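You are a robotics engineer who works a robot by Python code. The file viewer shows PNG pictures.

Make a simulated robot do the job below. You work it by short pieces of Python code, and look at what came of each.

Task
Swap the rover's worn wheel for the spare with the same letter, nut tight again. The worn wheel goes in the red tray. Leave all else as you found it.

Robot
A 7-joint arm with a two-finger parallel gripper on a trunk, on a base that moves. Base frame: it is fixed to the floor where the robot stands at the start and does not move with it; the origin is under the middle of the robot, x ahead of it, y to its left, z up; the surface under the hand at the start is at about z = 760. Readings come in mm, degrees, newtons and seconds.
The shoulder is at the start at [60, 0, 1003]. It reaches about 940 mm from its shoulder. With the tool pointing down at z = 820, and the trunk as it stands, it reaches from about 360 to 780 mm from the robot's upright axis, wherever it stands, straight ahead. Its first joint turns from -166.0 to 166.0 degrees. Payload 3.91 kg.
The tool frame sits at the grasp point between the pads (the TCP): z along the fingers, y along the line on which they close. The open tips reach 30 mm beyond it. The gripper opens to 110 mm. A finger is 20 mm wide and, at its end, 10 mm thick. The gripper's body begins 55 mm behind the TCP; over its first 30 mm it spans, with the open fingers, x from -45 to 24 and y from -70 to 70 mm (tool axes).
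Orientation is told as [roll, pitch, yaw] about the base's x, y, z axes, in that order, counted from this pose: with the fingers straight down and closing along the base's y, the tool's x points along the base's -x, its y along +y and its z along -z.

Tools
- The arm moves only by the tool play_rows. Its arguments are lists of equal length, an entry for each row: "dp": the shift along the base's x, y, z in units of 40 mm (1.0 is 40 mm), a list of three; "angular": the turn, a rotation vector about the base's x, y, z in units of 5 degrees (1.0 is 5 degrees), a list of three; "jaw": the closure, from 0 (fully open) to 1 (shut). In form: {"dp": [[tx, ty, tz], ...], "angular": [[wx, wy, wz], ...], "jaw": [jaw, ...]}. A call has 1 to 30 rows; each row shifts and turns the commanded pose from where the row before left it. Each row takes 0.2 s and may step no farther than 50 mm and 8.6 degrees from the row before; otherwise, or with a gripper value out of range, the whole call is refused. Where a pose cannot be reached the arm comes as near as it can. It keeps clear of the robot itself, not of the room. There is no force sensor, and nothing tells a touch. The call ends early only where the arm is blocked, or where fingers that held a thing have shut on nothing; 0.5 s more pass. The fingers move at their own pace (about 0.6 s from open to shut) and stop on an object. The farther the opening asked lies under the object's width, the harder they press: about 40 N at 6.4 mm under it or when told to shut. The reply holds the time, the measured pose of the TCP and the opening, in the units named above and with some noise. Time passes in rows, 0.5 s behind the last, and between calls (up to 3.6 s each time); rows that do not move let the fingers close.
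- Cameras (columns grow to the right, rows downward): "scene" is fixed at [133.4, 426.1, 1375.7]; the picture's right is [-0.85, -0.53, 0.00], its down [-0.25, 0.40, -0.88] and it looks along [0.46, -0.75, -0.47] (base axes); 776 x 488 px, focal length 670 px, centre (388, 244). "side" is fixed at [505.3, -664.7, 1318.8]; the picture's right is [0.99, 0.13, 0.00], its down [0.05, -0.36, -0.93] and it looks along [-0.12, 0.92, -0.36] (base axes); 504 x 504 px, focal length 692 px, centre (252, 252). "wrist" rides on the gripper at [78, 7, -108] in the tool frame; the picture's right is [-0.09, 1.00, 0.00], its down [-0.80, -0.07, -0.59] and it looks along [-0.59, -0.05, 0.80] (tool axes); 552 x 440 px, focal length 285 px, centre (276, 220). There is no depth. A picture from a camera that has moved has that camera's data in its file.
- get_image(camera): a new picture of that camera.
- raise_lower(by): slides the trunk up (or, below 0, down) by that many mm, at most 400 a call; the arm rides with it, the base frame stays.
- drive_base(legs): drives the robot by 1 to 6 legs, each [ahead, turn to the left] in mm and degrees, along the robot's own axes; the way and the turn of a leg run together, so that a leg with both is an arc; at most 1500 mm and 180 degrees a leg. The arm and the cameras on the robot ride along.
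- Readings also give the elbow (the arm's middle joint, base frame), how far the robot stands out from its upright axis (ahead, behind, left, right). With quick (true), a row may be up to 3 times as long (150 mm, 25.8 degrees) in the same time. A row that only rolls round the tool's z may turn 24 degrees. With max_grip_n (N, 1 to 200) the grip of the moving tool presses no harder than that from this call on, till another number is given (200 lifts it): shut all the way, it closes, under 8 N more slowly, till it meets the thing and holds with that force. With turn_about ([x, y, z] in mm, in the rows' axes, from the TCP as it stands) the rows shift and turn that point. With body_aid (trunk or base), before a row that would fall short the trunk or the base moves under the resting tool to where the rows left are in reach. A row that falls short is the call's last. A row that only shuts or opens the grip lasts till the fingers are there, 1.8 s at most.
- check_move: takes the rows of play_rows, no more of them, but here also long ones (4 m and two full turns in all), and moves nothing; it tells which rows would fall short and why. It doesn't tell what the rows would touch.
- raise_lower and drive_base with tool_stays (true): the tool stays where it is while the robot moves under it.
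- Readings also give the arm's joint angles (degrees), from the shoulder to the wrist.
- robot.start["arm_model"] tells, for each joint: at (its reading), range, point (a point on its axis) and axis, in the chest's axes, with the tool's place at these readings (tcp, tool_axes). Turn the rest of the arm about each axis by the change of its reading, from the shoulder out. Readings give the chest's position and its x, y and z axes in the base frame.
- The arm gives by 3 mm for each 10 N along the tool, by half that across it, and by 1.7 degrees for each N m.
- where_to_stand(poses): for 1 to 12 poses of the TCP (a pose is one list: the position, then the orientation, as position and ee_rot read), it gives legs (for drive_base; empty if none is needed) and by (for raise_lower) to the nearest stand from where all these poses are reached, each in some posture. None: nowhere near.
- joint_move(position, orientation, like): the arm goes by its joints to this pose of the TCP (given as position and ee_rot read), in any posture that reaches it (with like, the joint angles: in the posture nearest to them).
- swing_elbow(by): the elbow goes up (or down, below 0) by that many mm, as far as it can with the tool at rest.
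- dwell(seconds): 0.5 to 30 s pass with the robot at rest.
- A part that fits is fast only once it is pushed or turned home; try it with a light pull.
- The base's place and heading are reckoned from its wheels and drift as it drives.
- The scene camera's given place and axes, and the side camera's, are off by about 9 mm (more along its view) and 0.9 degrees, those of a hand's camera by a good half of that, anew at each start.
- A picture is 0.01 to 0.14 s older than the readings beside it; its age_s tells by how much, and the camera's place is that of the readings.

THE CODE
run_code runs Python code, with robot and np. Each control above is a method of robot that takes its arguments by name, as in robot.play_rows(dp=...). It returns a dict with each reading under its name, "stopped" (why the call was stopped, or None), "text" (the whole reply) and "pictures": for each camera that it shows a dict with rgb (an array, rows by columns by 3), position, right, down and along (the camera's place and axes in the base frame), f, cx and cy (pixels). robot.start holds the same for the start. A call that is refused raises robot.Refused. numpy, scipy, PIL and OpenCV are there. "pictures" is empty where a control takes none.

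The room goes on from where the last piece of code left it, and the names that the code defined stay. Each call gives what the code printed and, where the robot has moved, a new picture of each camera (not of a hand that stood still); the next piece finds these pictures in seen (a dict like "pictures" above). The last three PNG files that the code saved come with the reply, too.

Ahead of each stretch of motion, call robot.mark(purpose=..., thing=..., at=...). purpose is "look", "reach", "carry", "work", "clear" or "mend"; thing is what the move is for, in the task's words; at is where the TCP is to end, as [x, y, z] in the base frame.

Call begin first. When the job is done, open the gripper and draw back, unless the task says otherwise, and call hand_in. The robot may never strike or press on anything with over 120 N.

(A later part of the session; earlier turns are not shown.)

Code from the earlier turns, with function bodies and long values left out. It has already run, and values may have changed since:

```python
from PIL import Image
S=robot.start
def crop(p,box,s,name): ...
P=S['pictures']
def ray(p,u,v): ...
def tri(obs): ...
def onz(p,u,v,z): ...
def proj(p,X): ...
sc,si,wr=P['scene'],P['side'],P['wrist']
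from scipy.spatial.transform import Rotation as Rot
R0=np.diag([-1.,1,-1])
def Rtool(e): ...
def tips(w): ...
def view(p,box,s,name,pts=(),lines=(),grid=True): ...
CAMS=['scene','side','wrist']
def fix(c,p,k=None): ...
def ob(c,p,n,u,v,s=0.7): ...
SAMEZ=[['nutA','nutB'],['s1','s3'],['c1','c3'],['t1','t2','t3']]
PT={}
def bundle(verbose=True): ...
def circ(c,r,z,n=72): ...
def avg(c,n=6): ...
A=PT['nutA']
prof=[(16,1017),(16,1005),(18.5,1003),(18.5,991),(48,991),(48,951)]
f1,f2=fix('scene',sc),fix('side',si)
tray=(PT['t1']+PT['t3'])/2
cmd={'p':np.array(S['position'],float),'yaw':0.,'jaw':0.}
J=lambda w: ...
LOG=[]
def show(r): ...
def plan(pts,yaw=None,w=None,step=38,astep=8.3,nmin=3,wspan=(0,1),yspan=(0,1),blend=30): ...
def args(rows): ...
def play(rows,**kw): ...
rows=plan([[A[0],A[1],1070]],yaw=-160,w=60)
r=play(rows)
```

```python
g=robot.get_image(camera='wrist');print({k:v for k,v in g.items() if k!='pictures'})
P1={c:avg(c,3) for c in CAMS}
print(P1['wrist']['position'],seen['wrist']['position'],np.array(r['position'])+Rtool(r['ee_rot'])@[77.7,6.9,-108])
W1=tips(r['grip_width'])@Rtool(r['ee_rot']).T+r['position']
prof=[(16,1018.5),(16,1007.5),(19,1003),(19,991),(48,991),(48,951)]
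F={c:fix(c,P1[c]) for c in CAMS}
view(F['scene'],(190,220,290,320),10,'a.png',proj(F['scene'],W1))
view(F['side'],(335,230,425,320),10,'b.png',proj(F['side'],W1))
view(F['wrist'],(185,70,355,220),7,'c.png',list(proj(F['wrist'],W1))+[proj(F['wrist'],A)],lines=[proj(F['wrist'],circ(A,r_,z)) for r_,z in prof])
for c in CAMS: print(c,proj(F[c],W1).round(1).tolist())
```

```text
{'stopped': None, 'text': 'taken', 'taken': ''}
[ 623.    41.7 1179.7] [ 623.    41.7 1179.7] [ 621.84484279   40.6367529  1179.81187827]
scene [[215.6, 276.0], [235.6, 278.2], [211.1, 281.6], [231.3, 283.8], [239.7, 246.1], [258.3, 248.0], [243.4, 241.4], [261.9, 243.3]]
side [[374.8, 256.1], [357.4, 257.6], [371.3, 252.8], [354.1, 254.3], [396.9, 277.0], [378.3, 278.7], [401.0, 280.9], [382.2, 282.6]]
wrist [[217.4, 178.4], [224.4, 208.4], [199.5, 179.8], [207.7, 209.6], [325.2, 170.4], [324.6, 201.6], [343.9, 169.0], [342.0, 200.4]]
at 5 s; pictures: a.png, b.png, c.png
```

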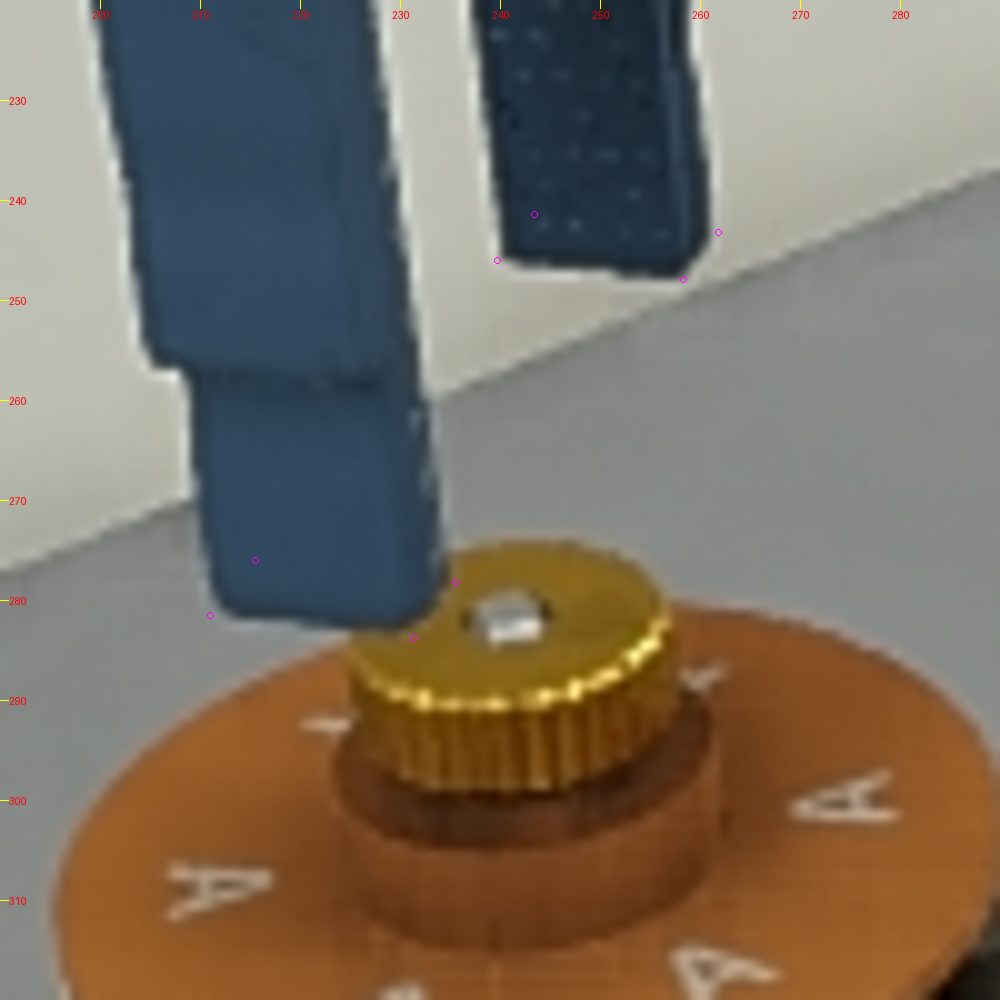

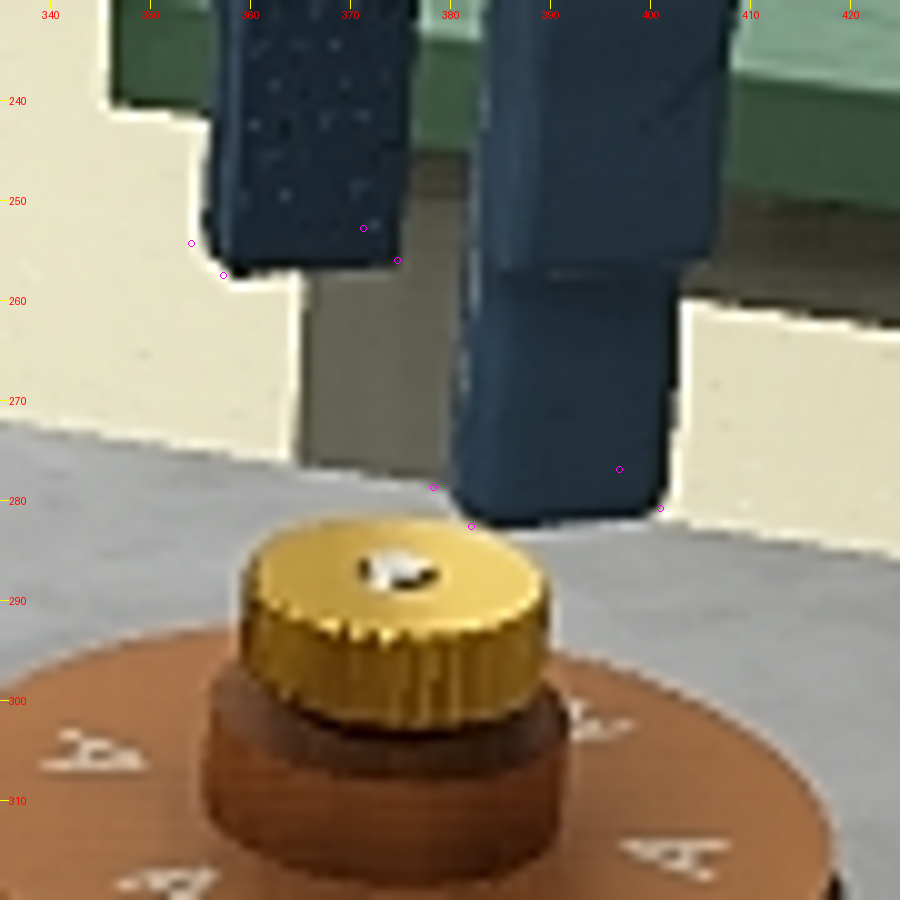

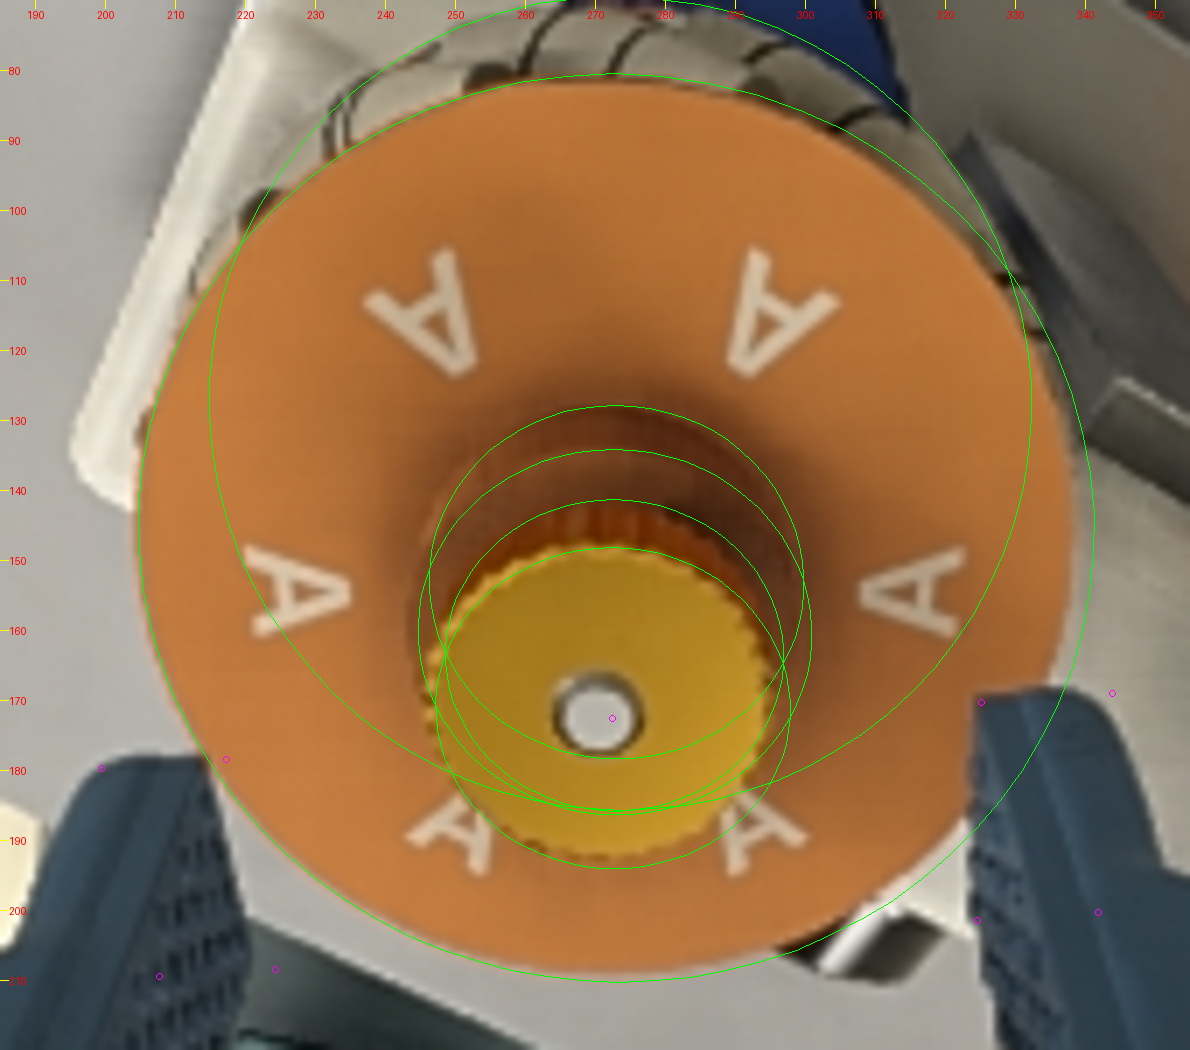

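```python
q=robot.check_move(**args([([0,0,-30],0,J(60))]));print({k:v for k,v in q.items() if k!='pictures'})
w1=P1['wrist']
for k in('position','right','down','along'): print(k,w1[k])
M0=np.stack([wr['right'],wr['down'],wr['along']],1);CT=R0.T@M0;ct=R0.T@(wr['position']-S['position'])
def tcp_of(p):
    M=np.stack([p['right'],p['down'],p['along']],1);R=M@np.linalg.inv(CT)
    return p['position']-R@ct,Rot.from_matrix(R@R0.T).as_euler('xyz',degrees=True)
print(ct,tcp_of(w1))
view(w1,(45,30,160,140),9,'a.png')
view(w1,(230,0,280,40),14,'b.png')
view(w1,(400,110,480,270),6,'c.png')
```

```text
{'stopped': None, 'text': 'every row is in reach', 'every row is in reach': ''}
position [ 623.    41.7 1179.7]
right [ 0.2561 -0.9667 -0.0015]
down [-0.776  -0.2065  0.596 ]
along [-0.5765 -0.1514 -0.803 ]
[  77.7    6.9 -108. ] (array([ 547.35524887,   21.83549764, 1071.84430509]), array([-6.81246565e-02, -1.00909868e-01, -1.60128979e+02]))
at 5 s; pictures: scene, wrist, side, a.png, b.png, c.png
```

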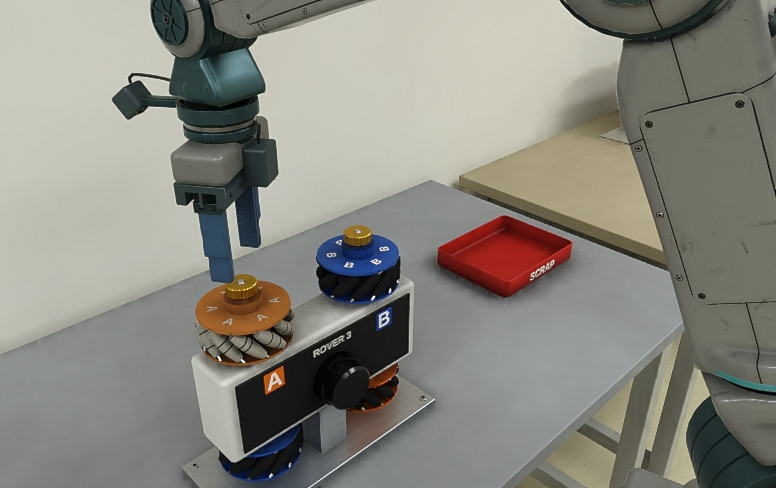

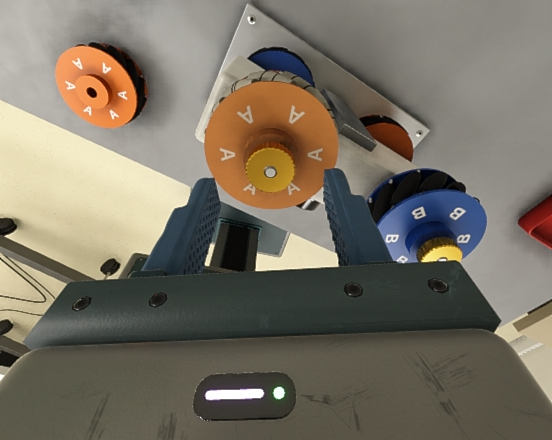

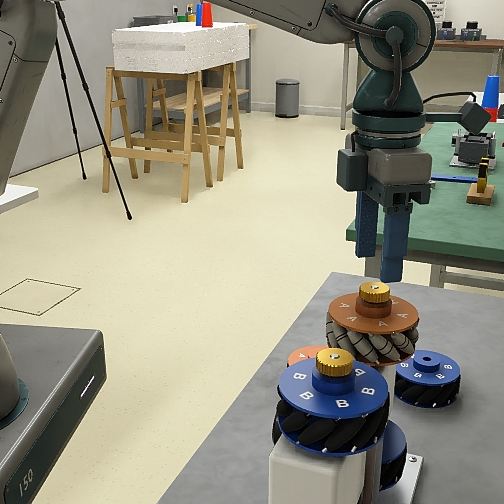

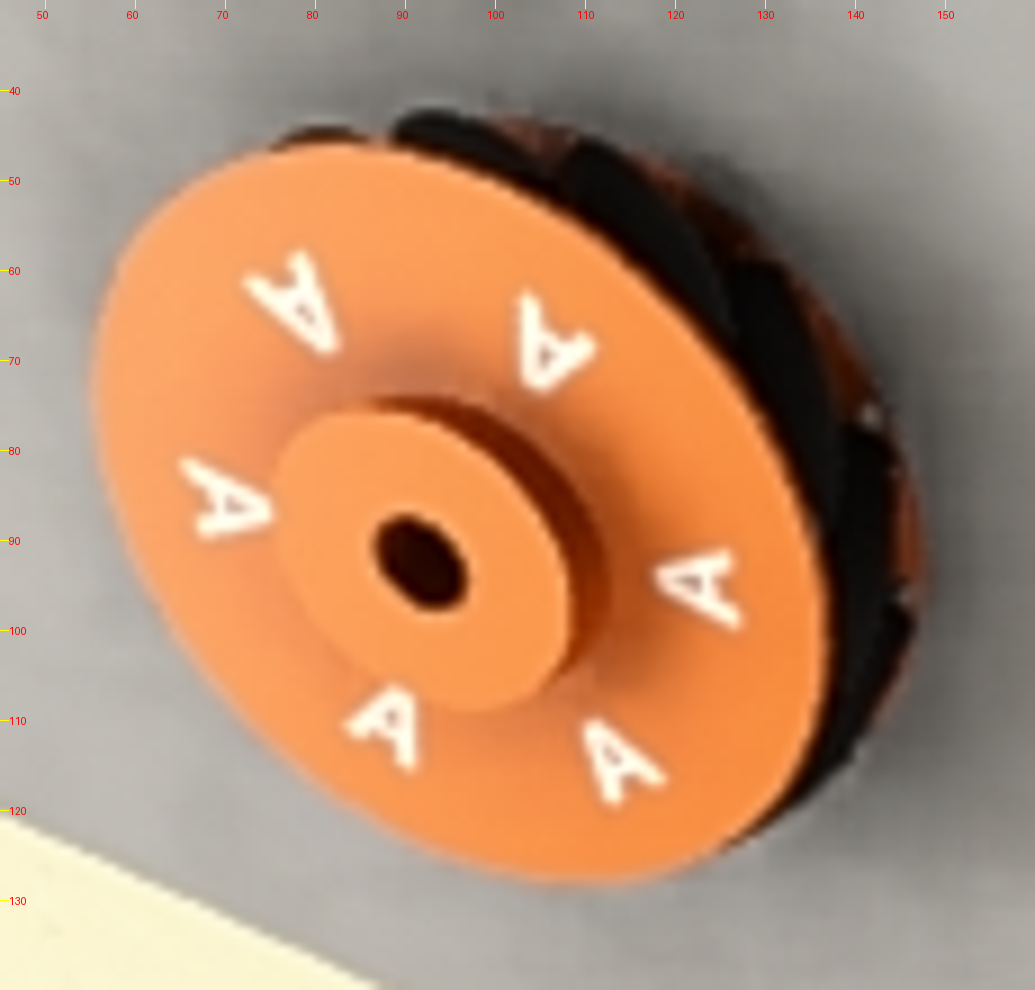

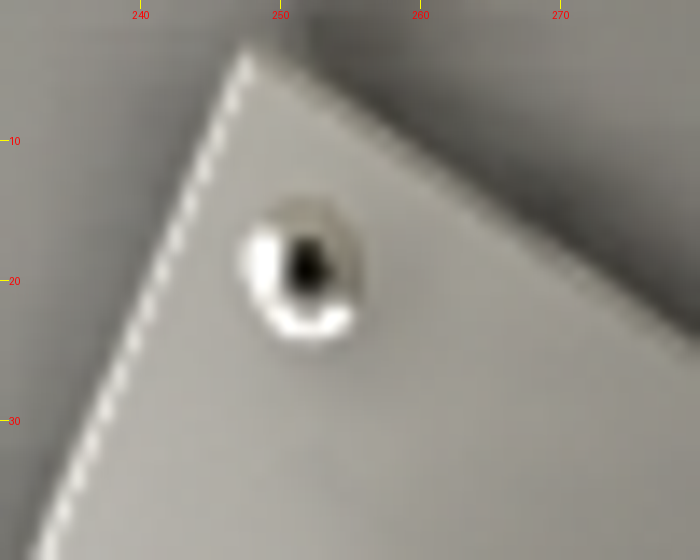

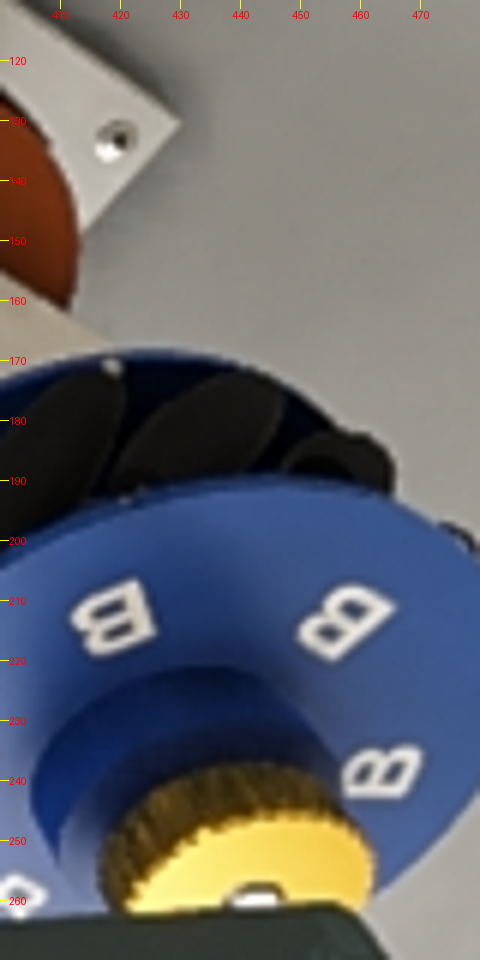

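```python
def repose(p,pos,e):
    q=dict(p);R=Rtool(e);q['position']=np.array(pos)+R@ct;q['right'],q['down'],q['along']=(R@CT).T;return q
pos1=np.array([546.8,21.0,1071.7]);e1=[0,0,-160.1]
w1=repose(P1['wrist'],pos1,e1)
W1=tips(60.2)@Rtool(e1).T+pos1
for i,uv in {2:(211.2,281.3),3:(231.2,283.4),4:(240.2,246.2),5:(258.5,248)}.items(): ob('scene',sc,W1[i],*uv,0.6)
for i,uv in {0:(375.2,256.4),1:(357.8,257.8),6:(401.6,281.3),7:(383,283)}.items(): ob('side',si,W1[i],*uv,0.6)
for i,uv in {0:(214.6,178.2),1:(221,206.5),4:(324.2,169.2),5:(323.5,199.8)}.items(): ob('wrist',w1,W1[i],*uv,0.8 if i in(0,4) else 1.5)
ob('wrist',w1,'nutA',270.3,172.6,.5);ob('wrist',w1,'nutB',442.5,260.8,1.2)
ob('wrist',w1,'s3',251.8,19.2);ob('wrist',w1,'c3',247.6,3.2)
ob('wrist',w1,'s4',419.7,133.2);ob('wrist',w1,'c4',430.2,130.5)
ob('wrist',wr,'s4',302.2,193.6);ob('wrist',wr,'c4',294.6,197.5)
SAMEZ[:]=[['nutA','nutB'],['s1','s3','s4'],['c1','c3','c4'],['t1','t2','t3']]
bundle()
print('spA',onz(fix('wrist',w1),91.8,92.5,812.5),onz(fix('side',si),321,361,800.5))
```

```text
scene [-0.35  0.57  0.21  1.61  7.28 -3.86] [0.19 0.15 0.09 1.99 2.31 1.16]
side [ 0.05 -0.2  -0.09 -1.11 -3.3   4.14] [0.16 0.17 0.15 1.96 1.79 1.91]
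wrist [-0.   -0.05 -0.33  3.38 -1.88 -4.16] [0.1  0.1  0.12 0.42 0.42 0.71]
c1 [ 424.3 -181.7  767.7] [0.9 1.  1.3]
c3 [623.2  74.1 767.6] [0.7 0.8 1.2]
c4 [ 547.8 -214.4  767.7] [0.9 1.  1.3]
labA [504.5  32.  918.8] [0.9 0.7 1. ]
nutA [ 545.5   21.2 1018.9] [0.4 0.3 0.5]
nutB [ 506.6 -129.6 1018.9] [0.5 0.7 0.5]
s1 [ 438.  -173.2  769.6] [0.9 1.  1.3]
s3 [609.9  65.9 769.7] [0.7 0.8 1.2]
s4 [ 540.2 -200.4  769.6] [0.9 1.  1.3]
spB [640.4 240.7 813.1] [1.6 3.3 2.5]
t1 [ 439.4 -463.4  795.8] [2.5 4.1 4.7]
t2 [ 392.9 -648.   795.8] [2.4 5.9 4.7]
t3 [ 537.7 -686.8  795.8] [3.7 6.3 4.7]
[('wrist', 'tool', [1.3, 1.1]), ('wrist', 'tool', [-1.0, 2.0])]
spA [489.7 235.2 812.5] [489.1 236.  800.5]
at 5 s; pictures: none, as the robot has not moved
```

```python
A=PT['nutA'].copy();cmd['p']=pos1.copy()
robot.mark(purpose='reach',thing='nut of the worn wheel',at=[float(A[0]),float(A[1]),1036.])
rows=plan([[A[0],A[1],1036]],yaw=-170,w=46,step=12)+[([0,0,0],0,1.0)]
r=play(rows)
```

```text
{'stopped': None, 'time_s': 7.2, 'position': [545.5, 20.9, 1034.9], 'ee_rot': [-0.1, -0.2, -170.3], 'grip_width': 30.4, 'joint angles': [-22.3, 19.4, -25.2, 97.0, 8.9, 65.8, 165.0], 'chest position': [-0.9, 0.7, 1003.6]}
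  cmd [ 545.5   21.2 1036. ] -170.0
at 7 s; pictures: scene, wrist, side
```

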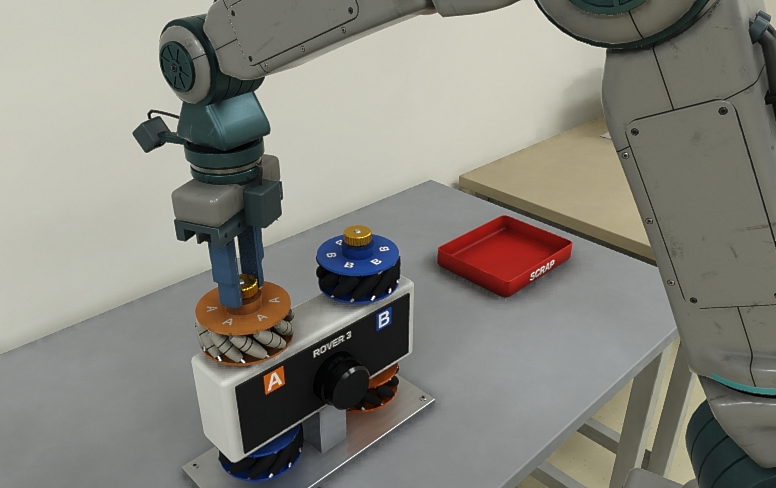

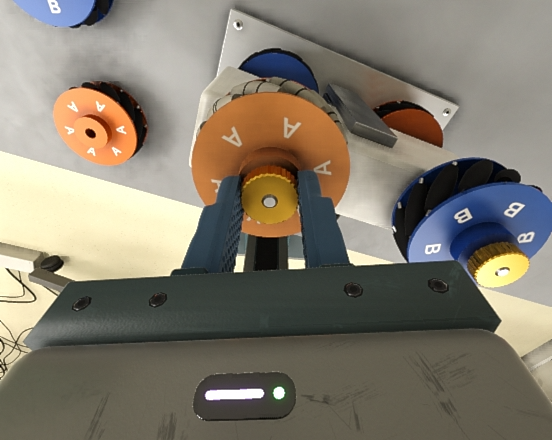

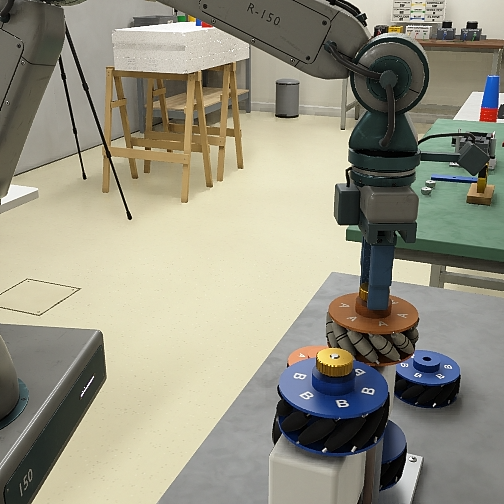

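```python
P2=dict(seen);F={c:fix(c,P2[c]) for c in CAMS};print(tcp_of(P2['wrist']))
view(F['scene'],(190,250,300,340),9,'a.png')
view(F['side'],(325,260,425,340),10,'b.png')
view(F['wrist'],(215,140,325,240),10,'c.png',[proj(F['wrist'],A)],lines=[proj(F['wrist'],circ(A,16,1018.5))])
```

```text
(array([ 546.19227982,   21.34768608, 1033.59670577]), array([ 6.09882848e-02, -1.54152942e-01, -1.70231293e+02]))
at 7 s; pictures: a.png, b.png, c.png
```

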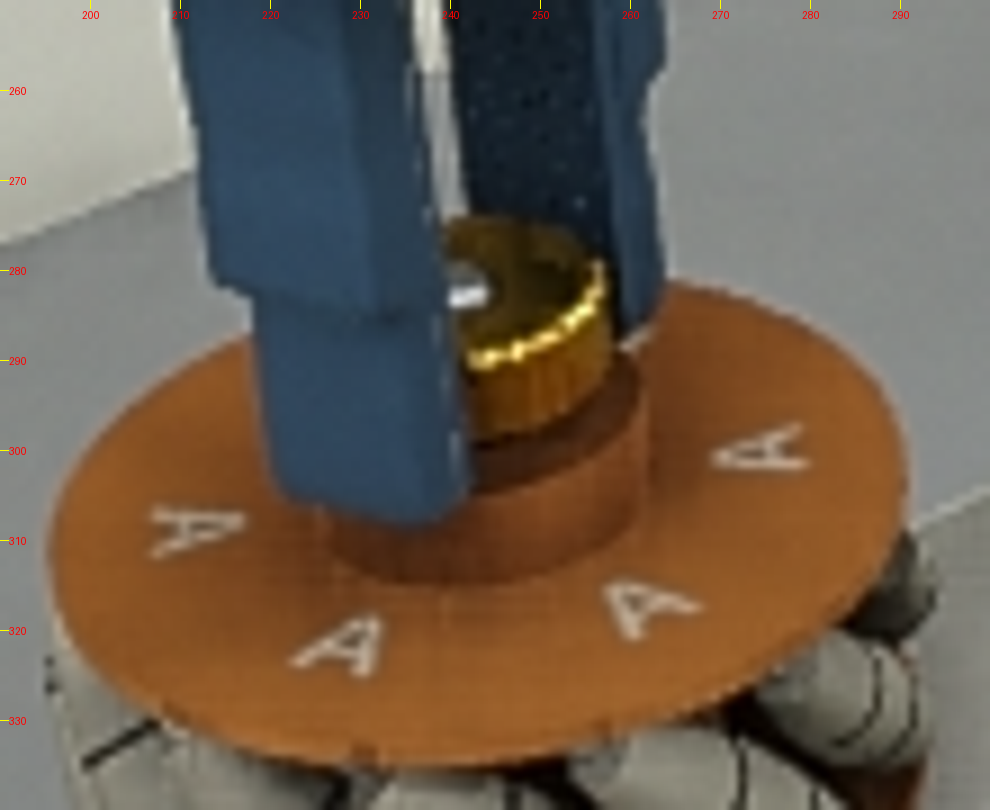

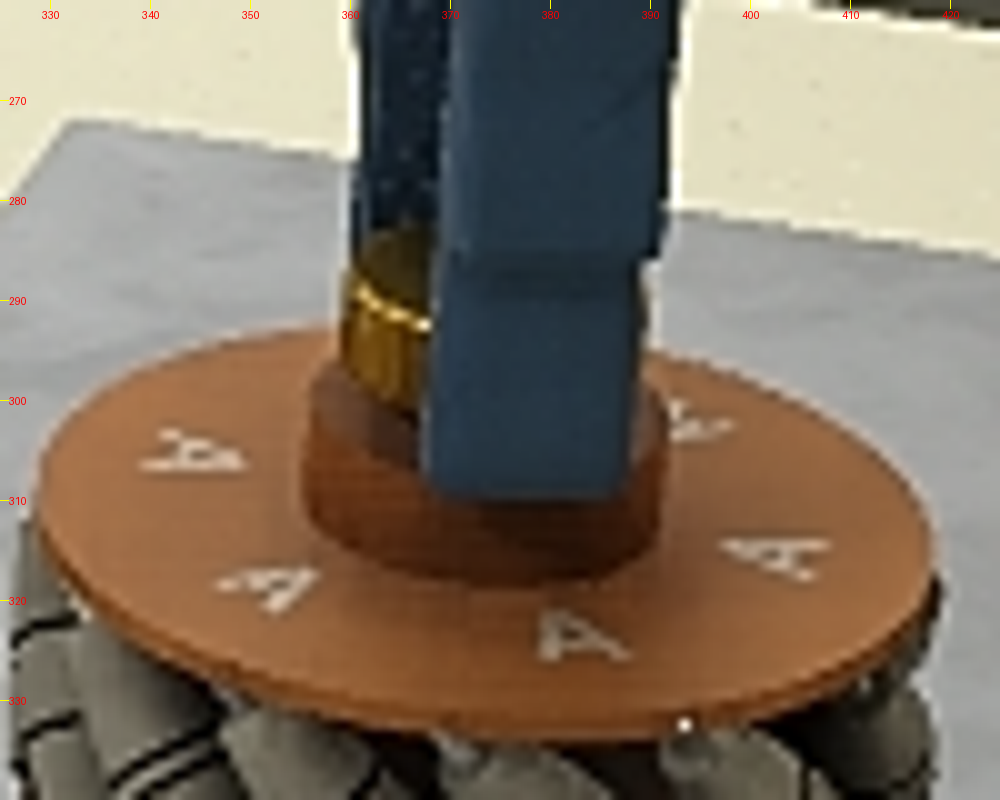

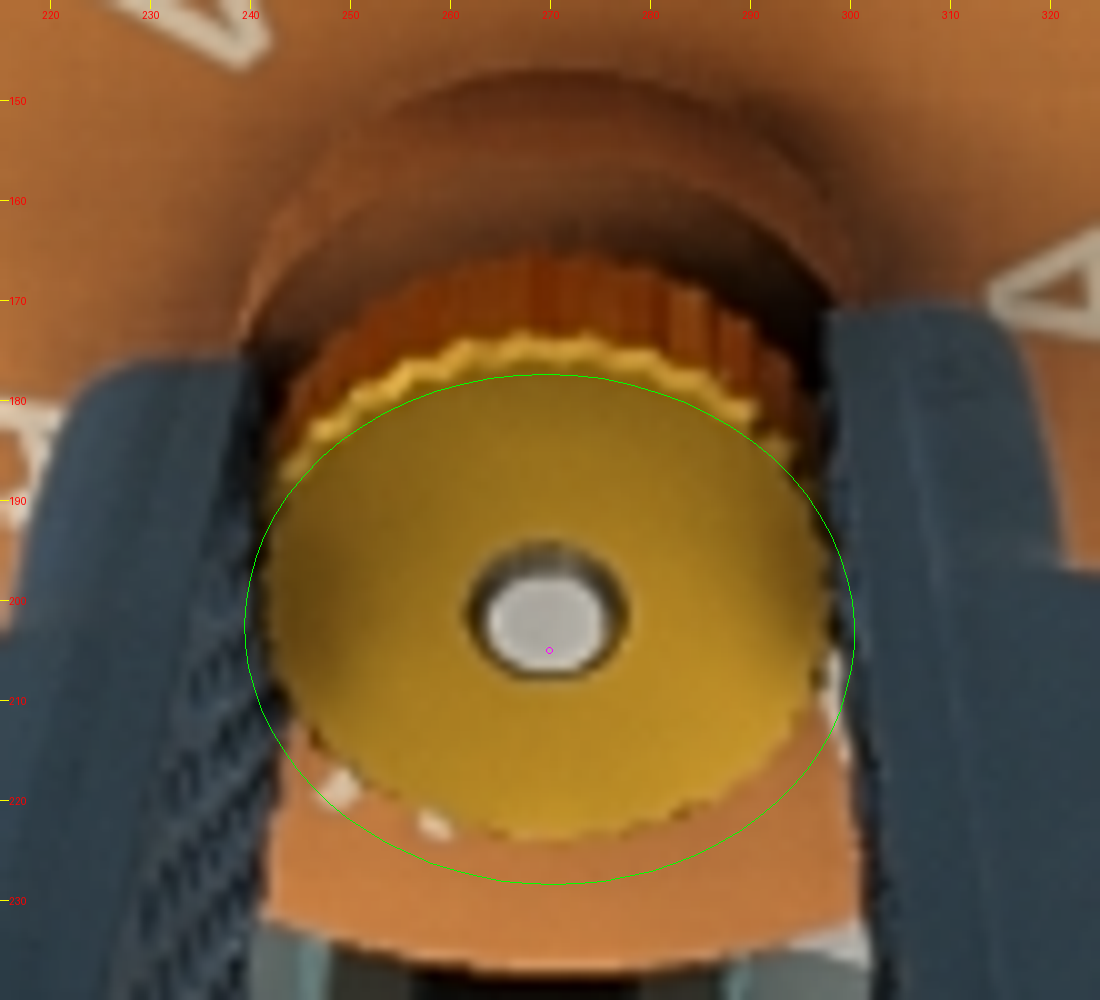

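```python
def roll(total,dz=0,jaw=None,vmax=22,ramp=(8,15)):
    jaw=cmd['jaw'] if jaw is None else jaw
    a=abs(total);rest=a-2*sum(ramp)
    if rest>0: n=int(np.ceil(rest/vmax));st=list(ramp)+[rest/n]*n+list(ramp)[::-1]
    else: n=int(np.ceil(a/8));st=[a/n]*n
    return [([0,0,dz*s/a],np.sign(total)*s,jaw) for s in st]
robot.mark(purpose='work',thing='nut of the worn wheel (unscrew)',at=[float(A[0]),float(A[1]),1038.])
try: r=play(roll(332,2.0,vmax=20,ramp=(5,8,14)))
except robot.Refused as e: print(e)
```

```text
{'stopped': None, 'time_s': 11.7, 'position': [545.2, 20.4, 1037.1], 'ee_rot': [-0.2, 0.0, 162.2], 'grip_width': 29.8, 'joint angles': [20.6, 19.6, 29.0, 97.0, -10.0, 65.9, -151.1], 'chest position': [-0.5, 0.8, 1003.6]}
  cmd [ 545.5   21.2 1038. ] 162.0
at 12 s; pictures: scene, wrist, side
```

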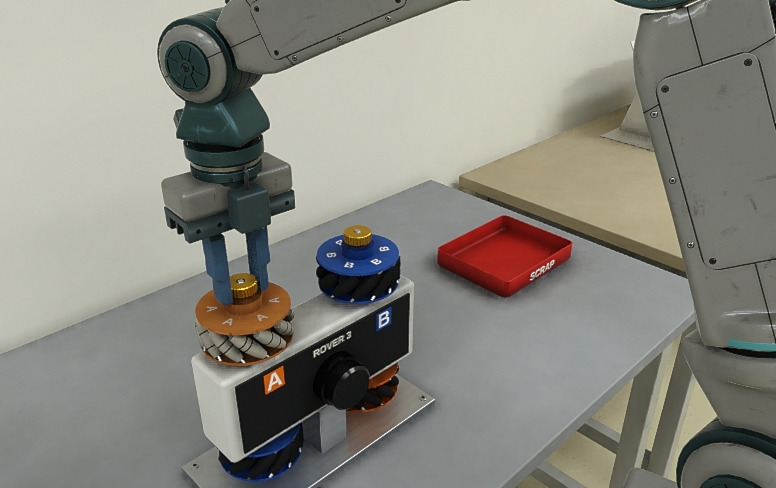

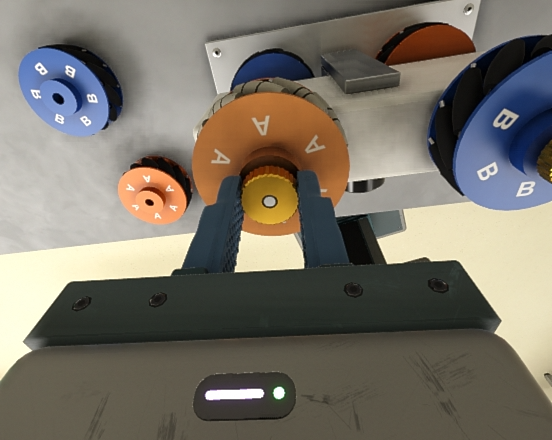

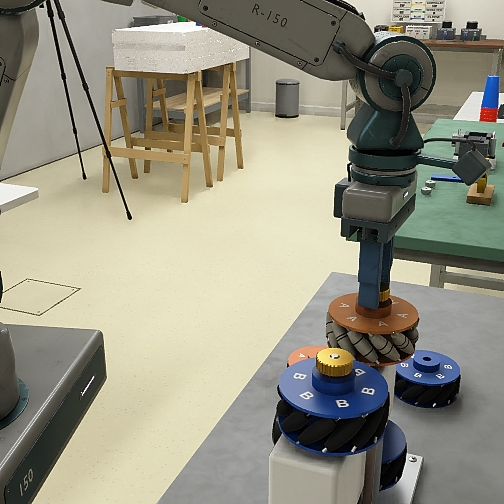

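```python
P3=dict(seen);F={c:fix(c,P3[c]) for c in CAMS};print(tcp_of(P3['wrist']))
def pair(ps,box,s,name):
    ims=[view(p,box,s,'t.png') for p in ps];im=Image.new('RGB',(sum(i.width for i in ims),ims[0].height))
    for k,i in enumerate(ims): im.paste(i,(k*i.width,0))
    import os;os.remove('t.png');im.save(name)
pair([P['scene'],P3['scene']],(215,262,270,320),12,'a.png')
pair([P2['wrist'],P3['wrist']],(235,140,305,235),10,'c.png')
```

```text
(array([ 545.91938221,   20.39109705, 1034.76555518]), array([-2.68637250e-01, -2.69586249e-02,  1.62220803e+02]))
at 12 s; pictures: a.png, c.png
```

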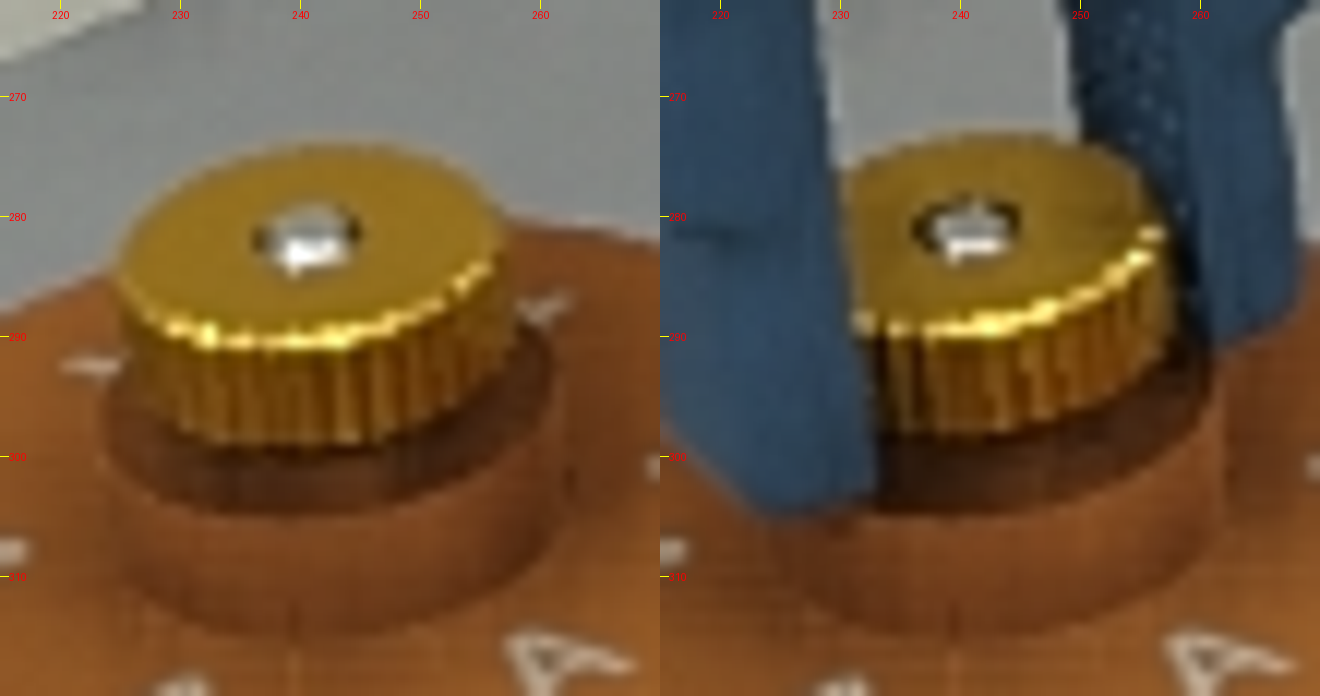

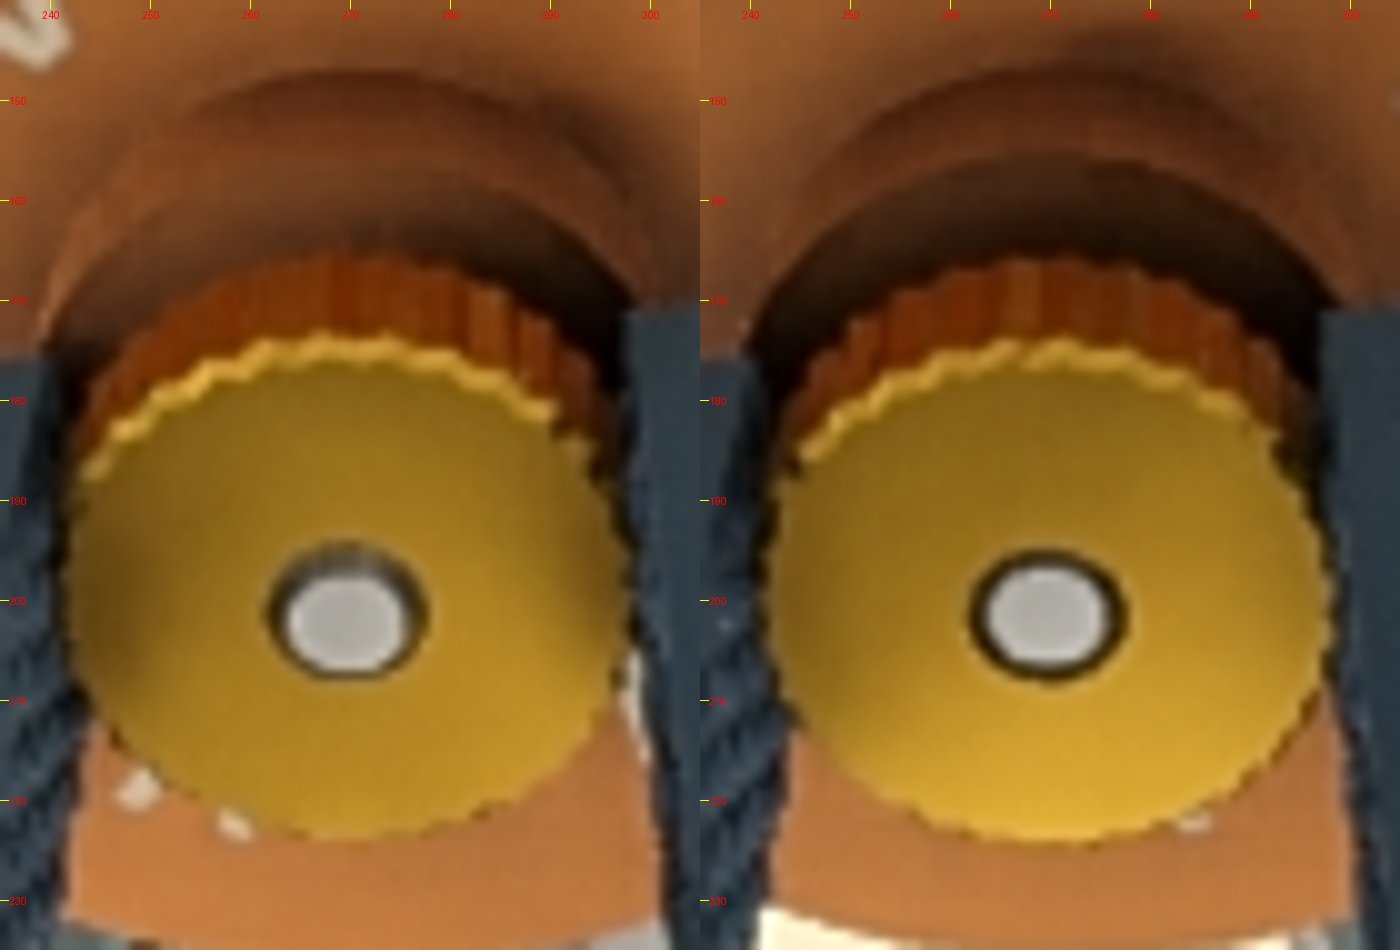

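```python
def stroke_off(zg,ze,y0=-174,y1=174):
    robot.mark(purpose='work',thing='nut of the worn wheel (unscrew)',at=[float(A[0]),float(A[1]),float(ze)])
    r=play([([0,0,0],0,J(44))]+roll(y0-cmd['yaw'],zg-cmd['p'][2],jaw=J(44),vmax=23.5,ramp=(12,))+[([0,0,0],0,J(44)),([0,0,0],0,1.)])
    if r['stopped']: return r
    return play(roll(y1-y0,ze-zg,vmax=23,ramp=(8,16)))
r=stroke_off(1038,1042)
P4={c:robot.get_image(camera=c)['pictures'][c] for c in CAMS};print(tcp_of(P4['wrist']))
pair([P3['scene'],P4['scene']],(215,262,270,320),12,'a.png')
pair([P3['wrist'],P4['wrist']],(235,140,305,235),10,'c.png')
```

```text
{'stopped': None, 'time_s': 16.4, 'position': [544.8, 20.3, 1036.8], 'ee_rot': [0.0, 0.0, -174.2], 'grip_width': 31.0, 'joint angles': [-23.5, 19.4, -26.5, 97.0, 9.3, 65.9, 168.6], 'chest position': [-0.9, 0.6, 1003.6]}
  cmd [ 545.5   21.2 1038. ] -174.0
{'stopped': None, 'time_s': 20.4, 'position': [544.9, 20.9, 1038.1], 'ee_rot': [-0.1, -0.1, 174.2], 'grip_width': 31.0, 'joint angles': [21.5, 19.7, 30.3, 97.0, -10.6, 66.2, -162.5], 'chest position': [1.6, -0.9, 1002.0]}
  cmd [ 545.5   21.2 1042. ] 174.0
(array([ 544.89403569,   21.43095664, 1036.00508529]), array([-2.15062293e-02, -7.11508811e-02,  1.74075622e+02]))
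at 20 s; pictures: scene, wrist, side, a.png, c.png
```

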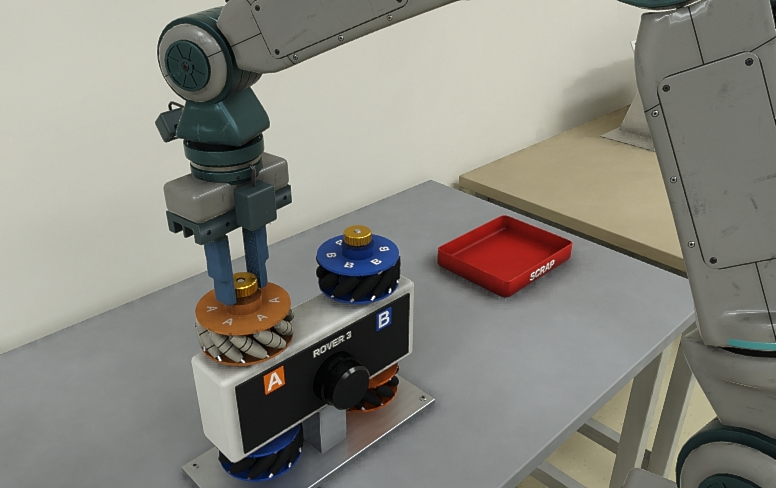

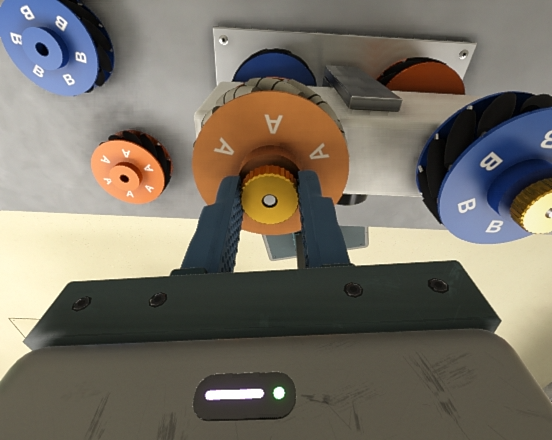

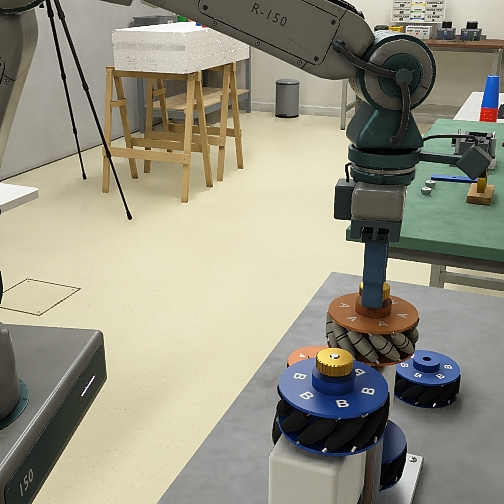

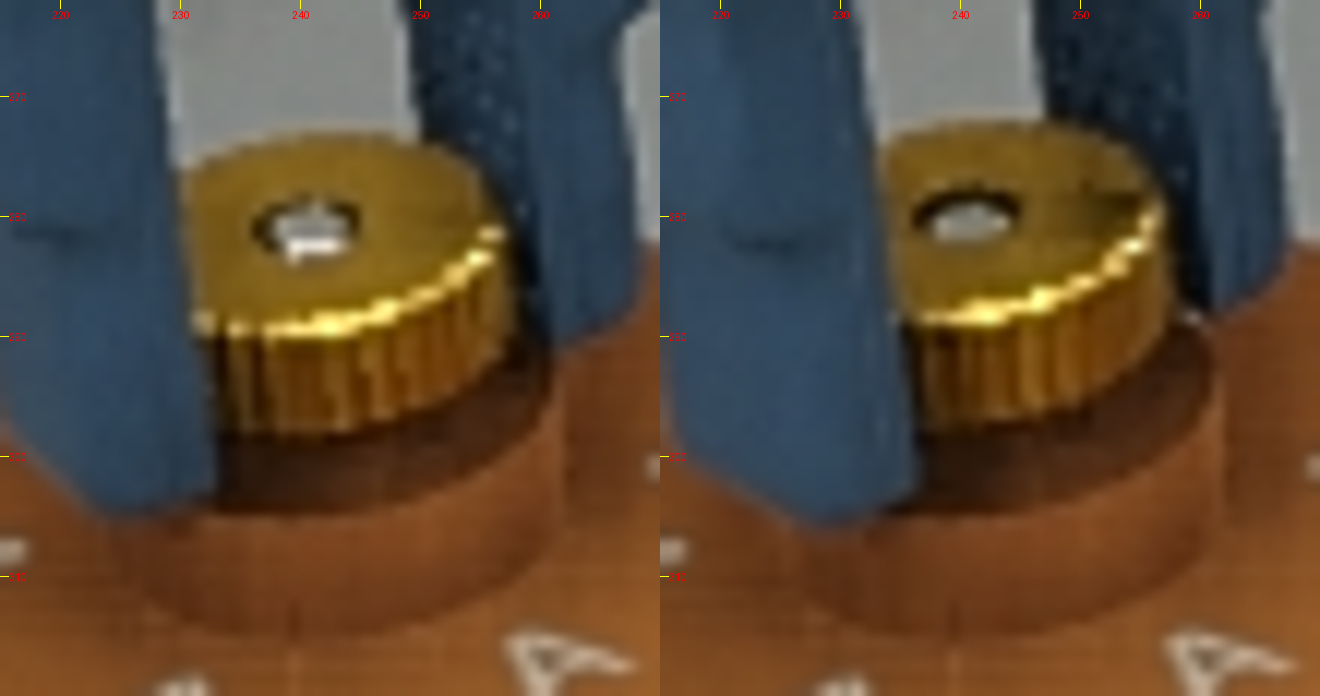

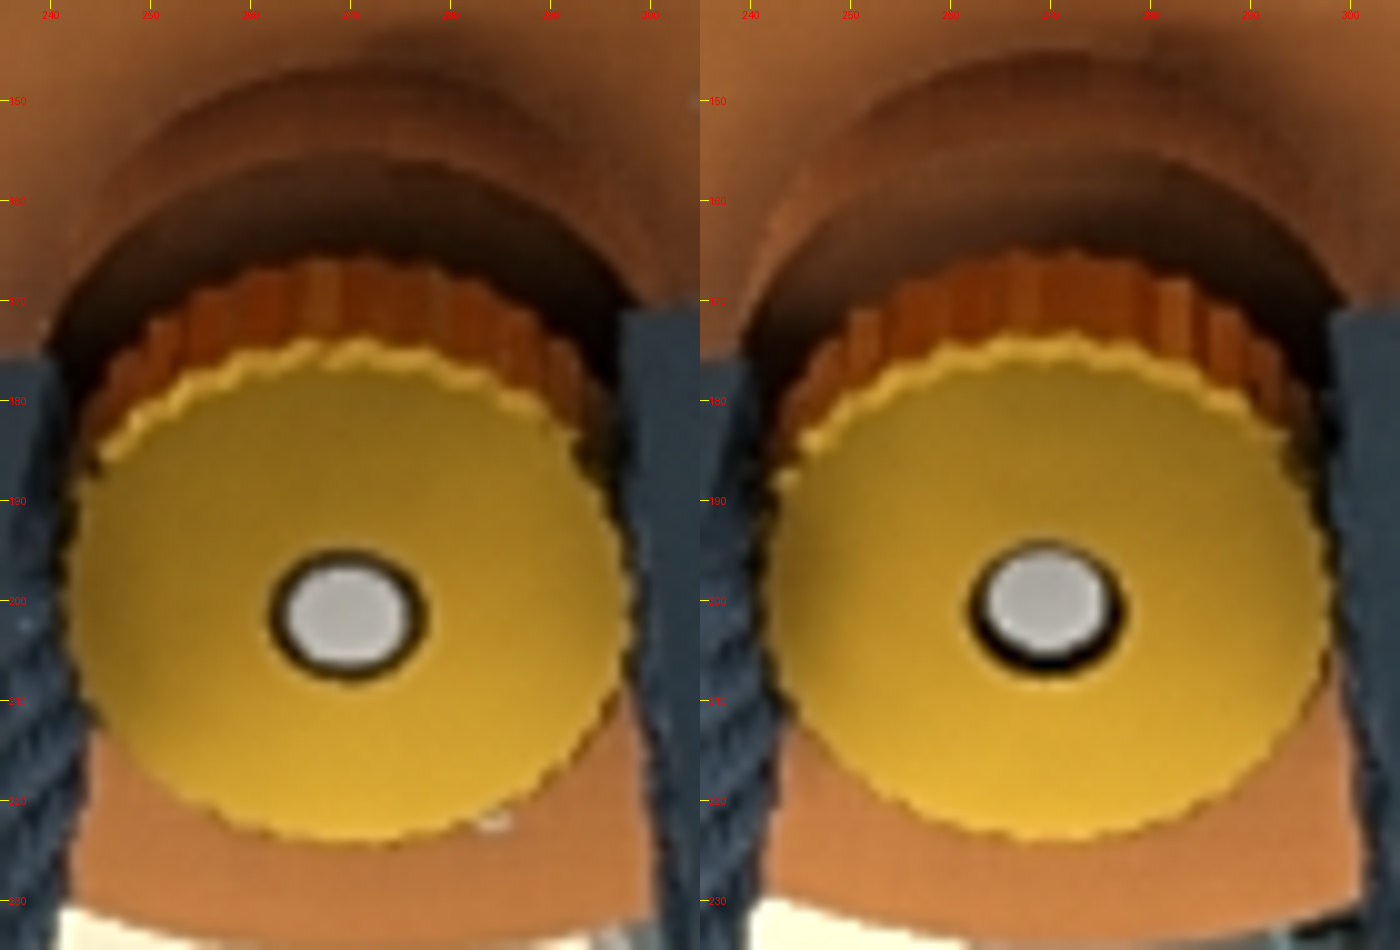

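```python
def snap(): return {c:robot.get_image(camera=c)['pictures'][c] for c in CAMS}
r=stroke_off(1039.2,1043.2)
P5=snap();print(tcp_of(P5['wrist']))
pair([P4['scene'],P5['scene']],(215,262,270,320),12,'a.png')
pair([P4['wrist'],P5['wrist']],(235,140,305,235),10,'c.png')
```

```text
{'stopped': None, 'time_s': 25.5, 'position': [545.4, 20.8, 1038.0], 'ee_rot': [-0.1, 0.0, -174.1], 'grip_width': 29.9, 'joint angles': [-23.7, 19.5, -26.9, 96.8, 9.6, 66.0, 168.3], 'chest position': [-0.1, 0.3, 1003.4]}
  cmd [ 545.5   21.2 1039.2] -174.0
{'stopped': None, 'time_s': 29.6, 'position': [546.1, 22.1, 1036.8], 'ee_rot': [-0.1, 0.0, 174.1], 'grip_width': 29.9, 'joint angles': [21.0, 19.7, 29.8, 96.7, -10.5, 66.4, -162.4], 'chest position': [0.3, 0.1, 1003.4]}
  cmd [ 545.5   21.2 1043.2] 174.0
(array([ 546.65347624,   21.2047288 , 1037.05747691]), array([-8.98278020e-02, -1.06414529e-01,  1.74047623e+02]))
at 30 s; pictures: scene, wrist, side, a.png, c.png
```

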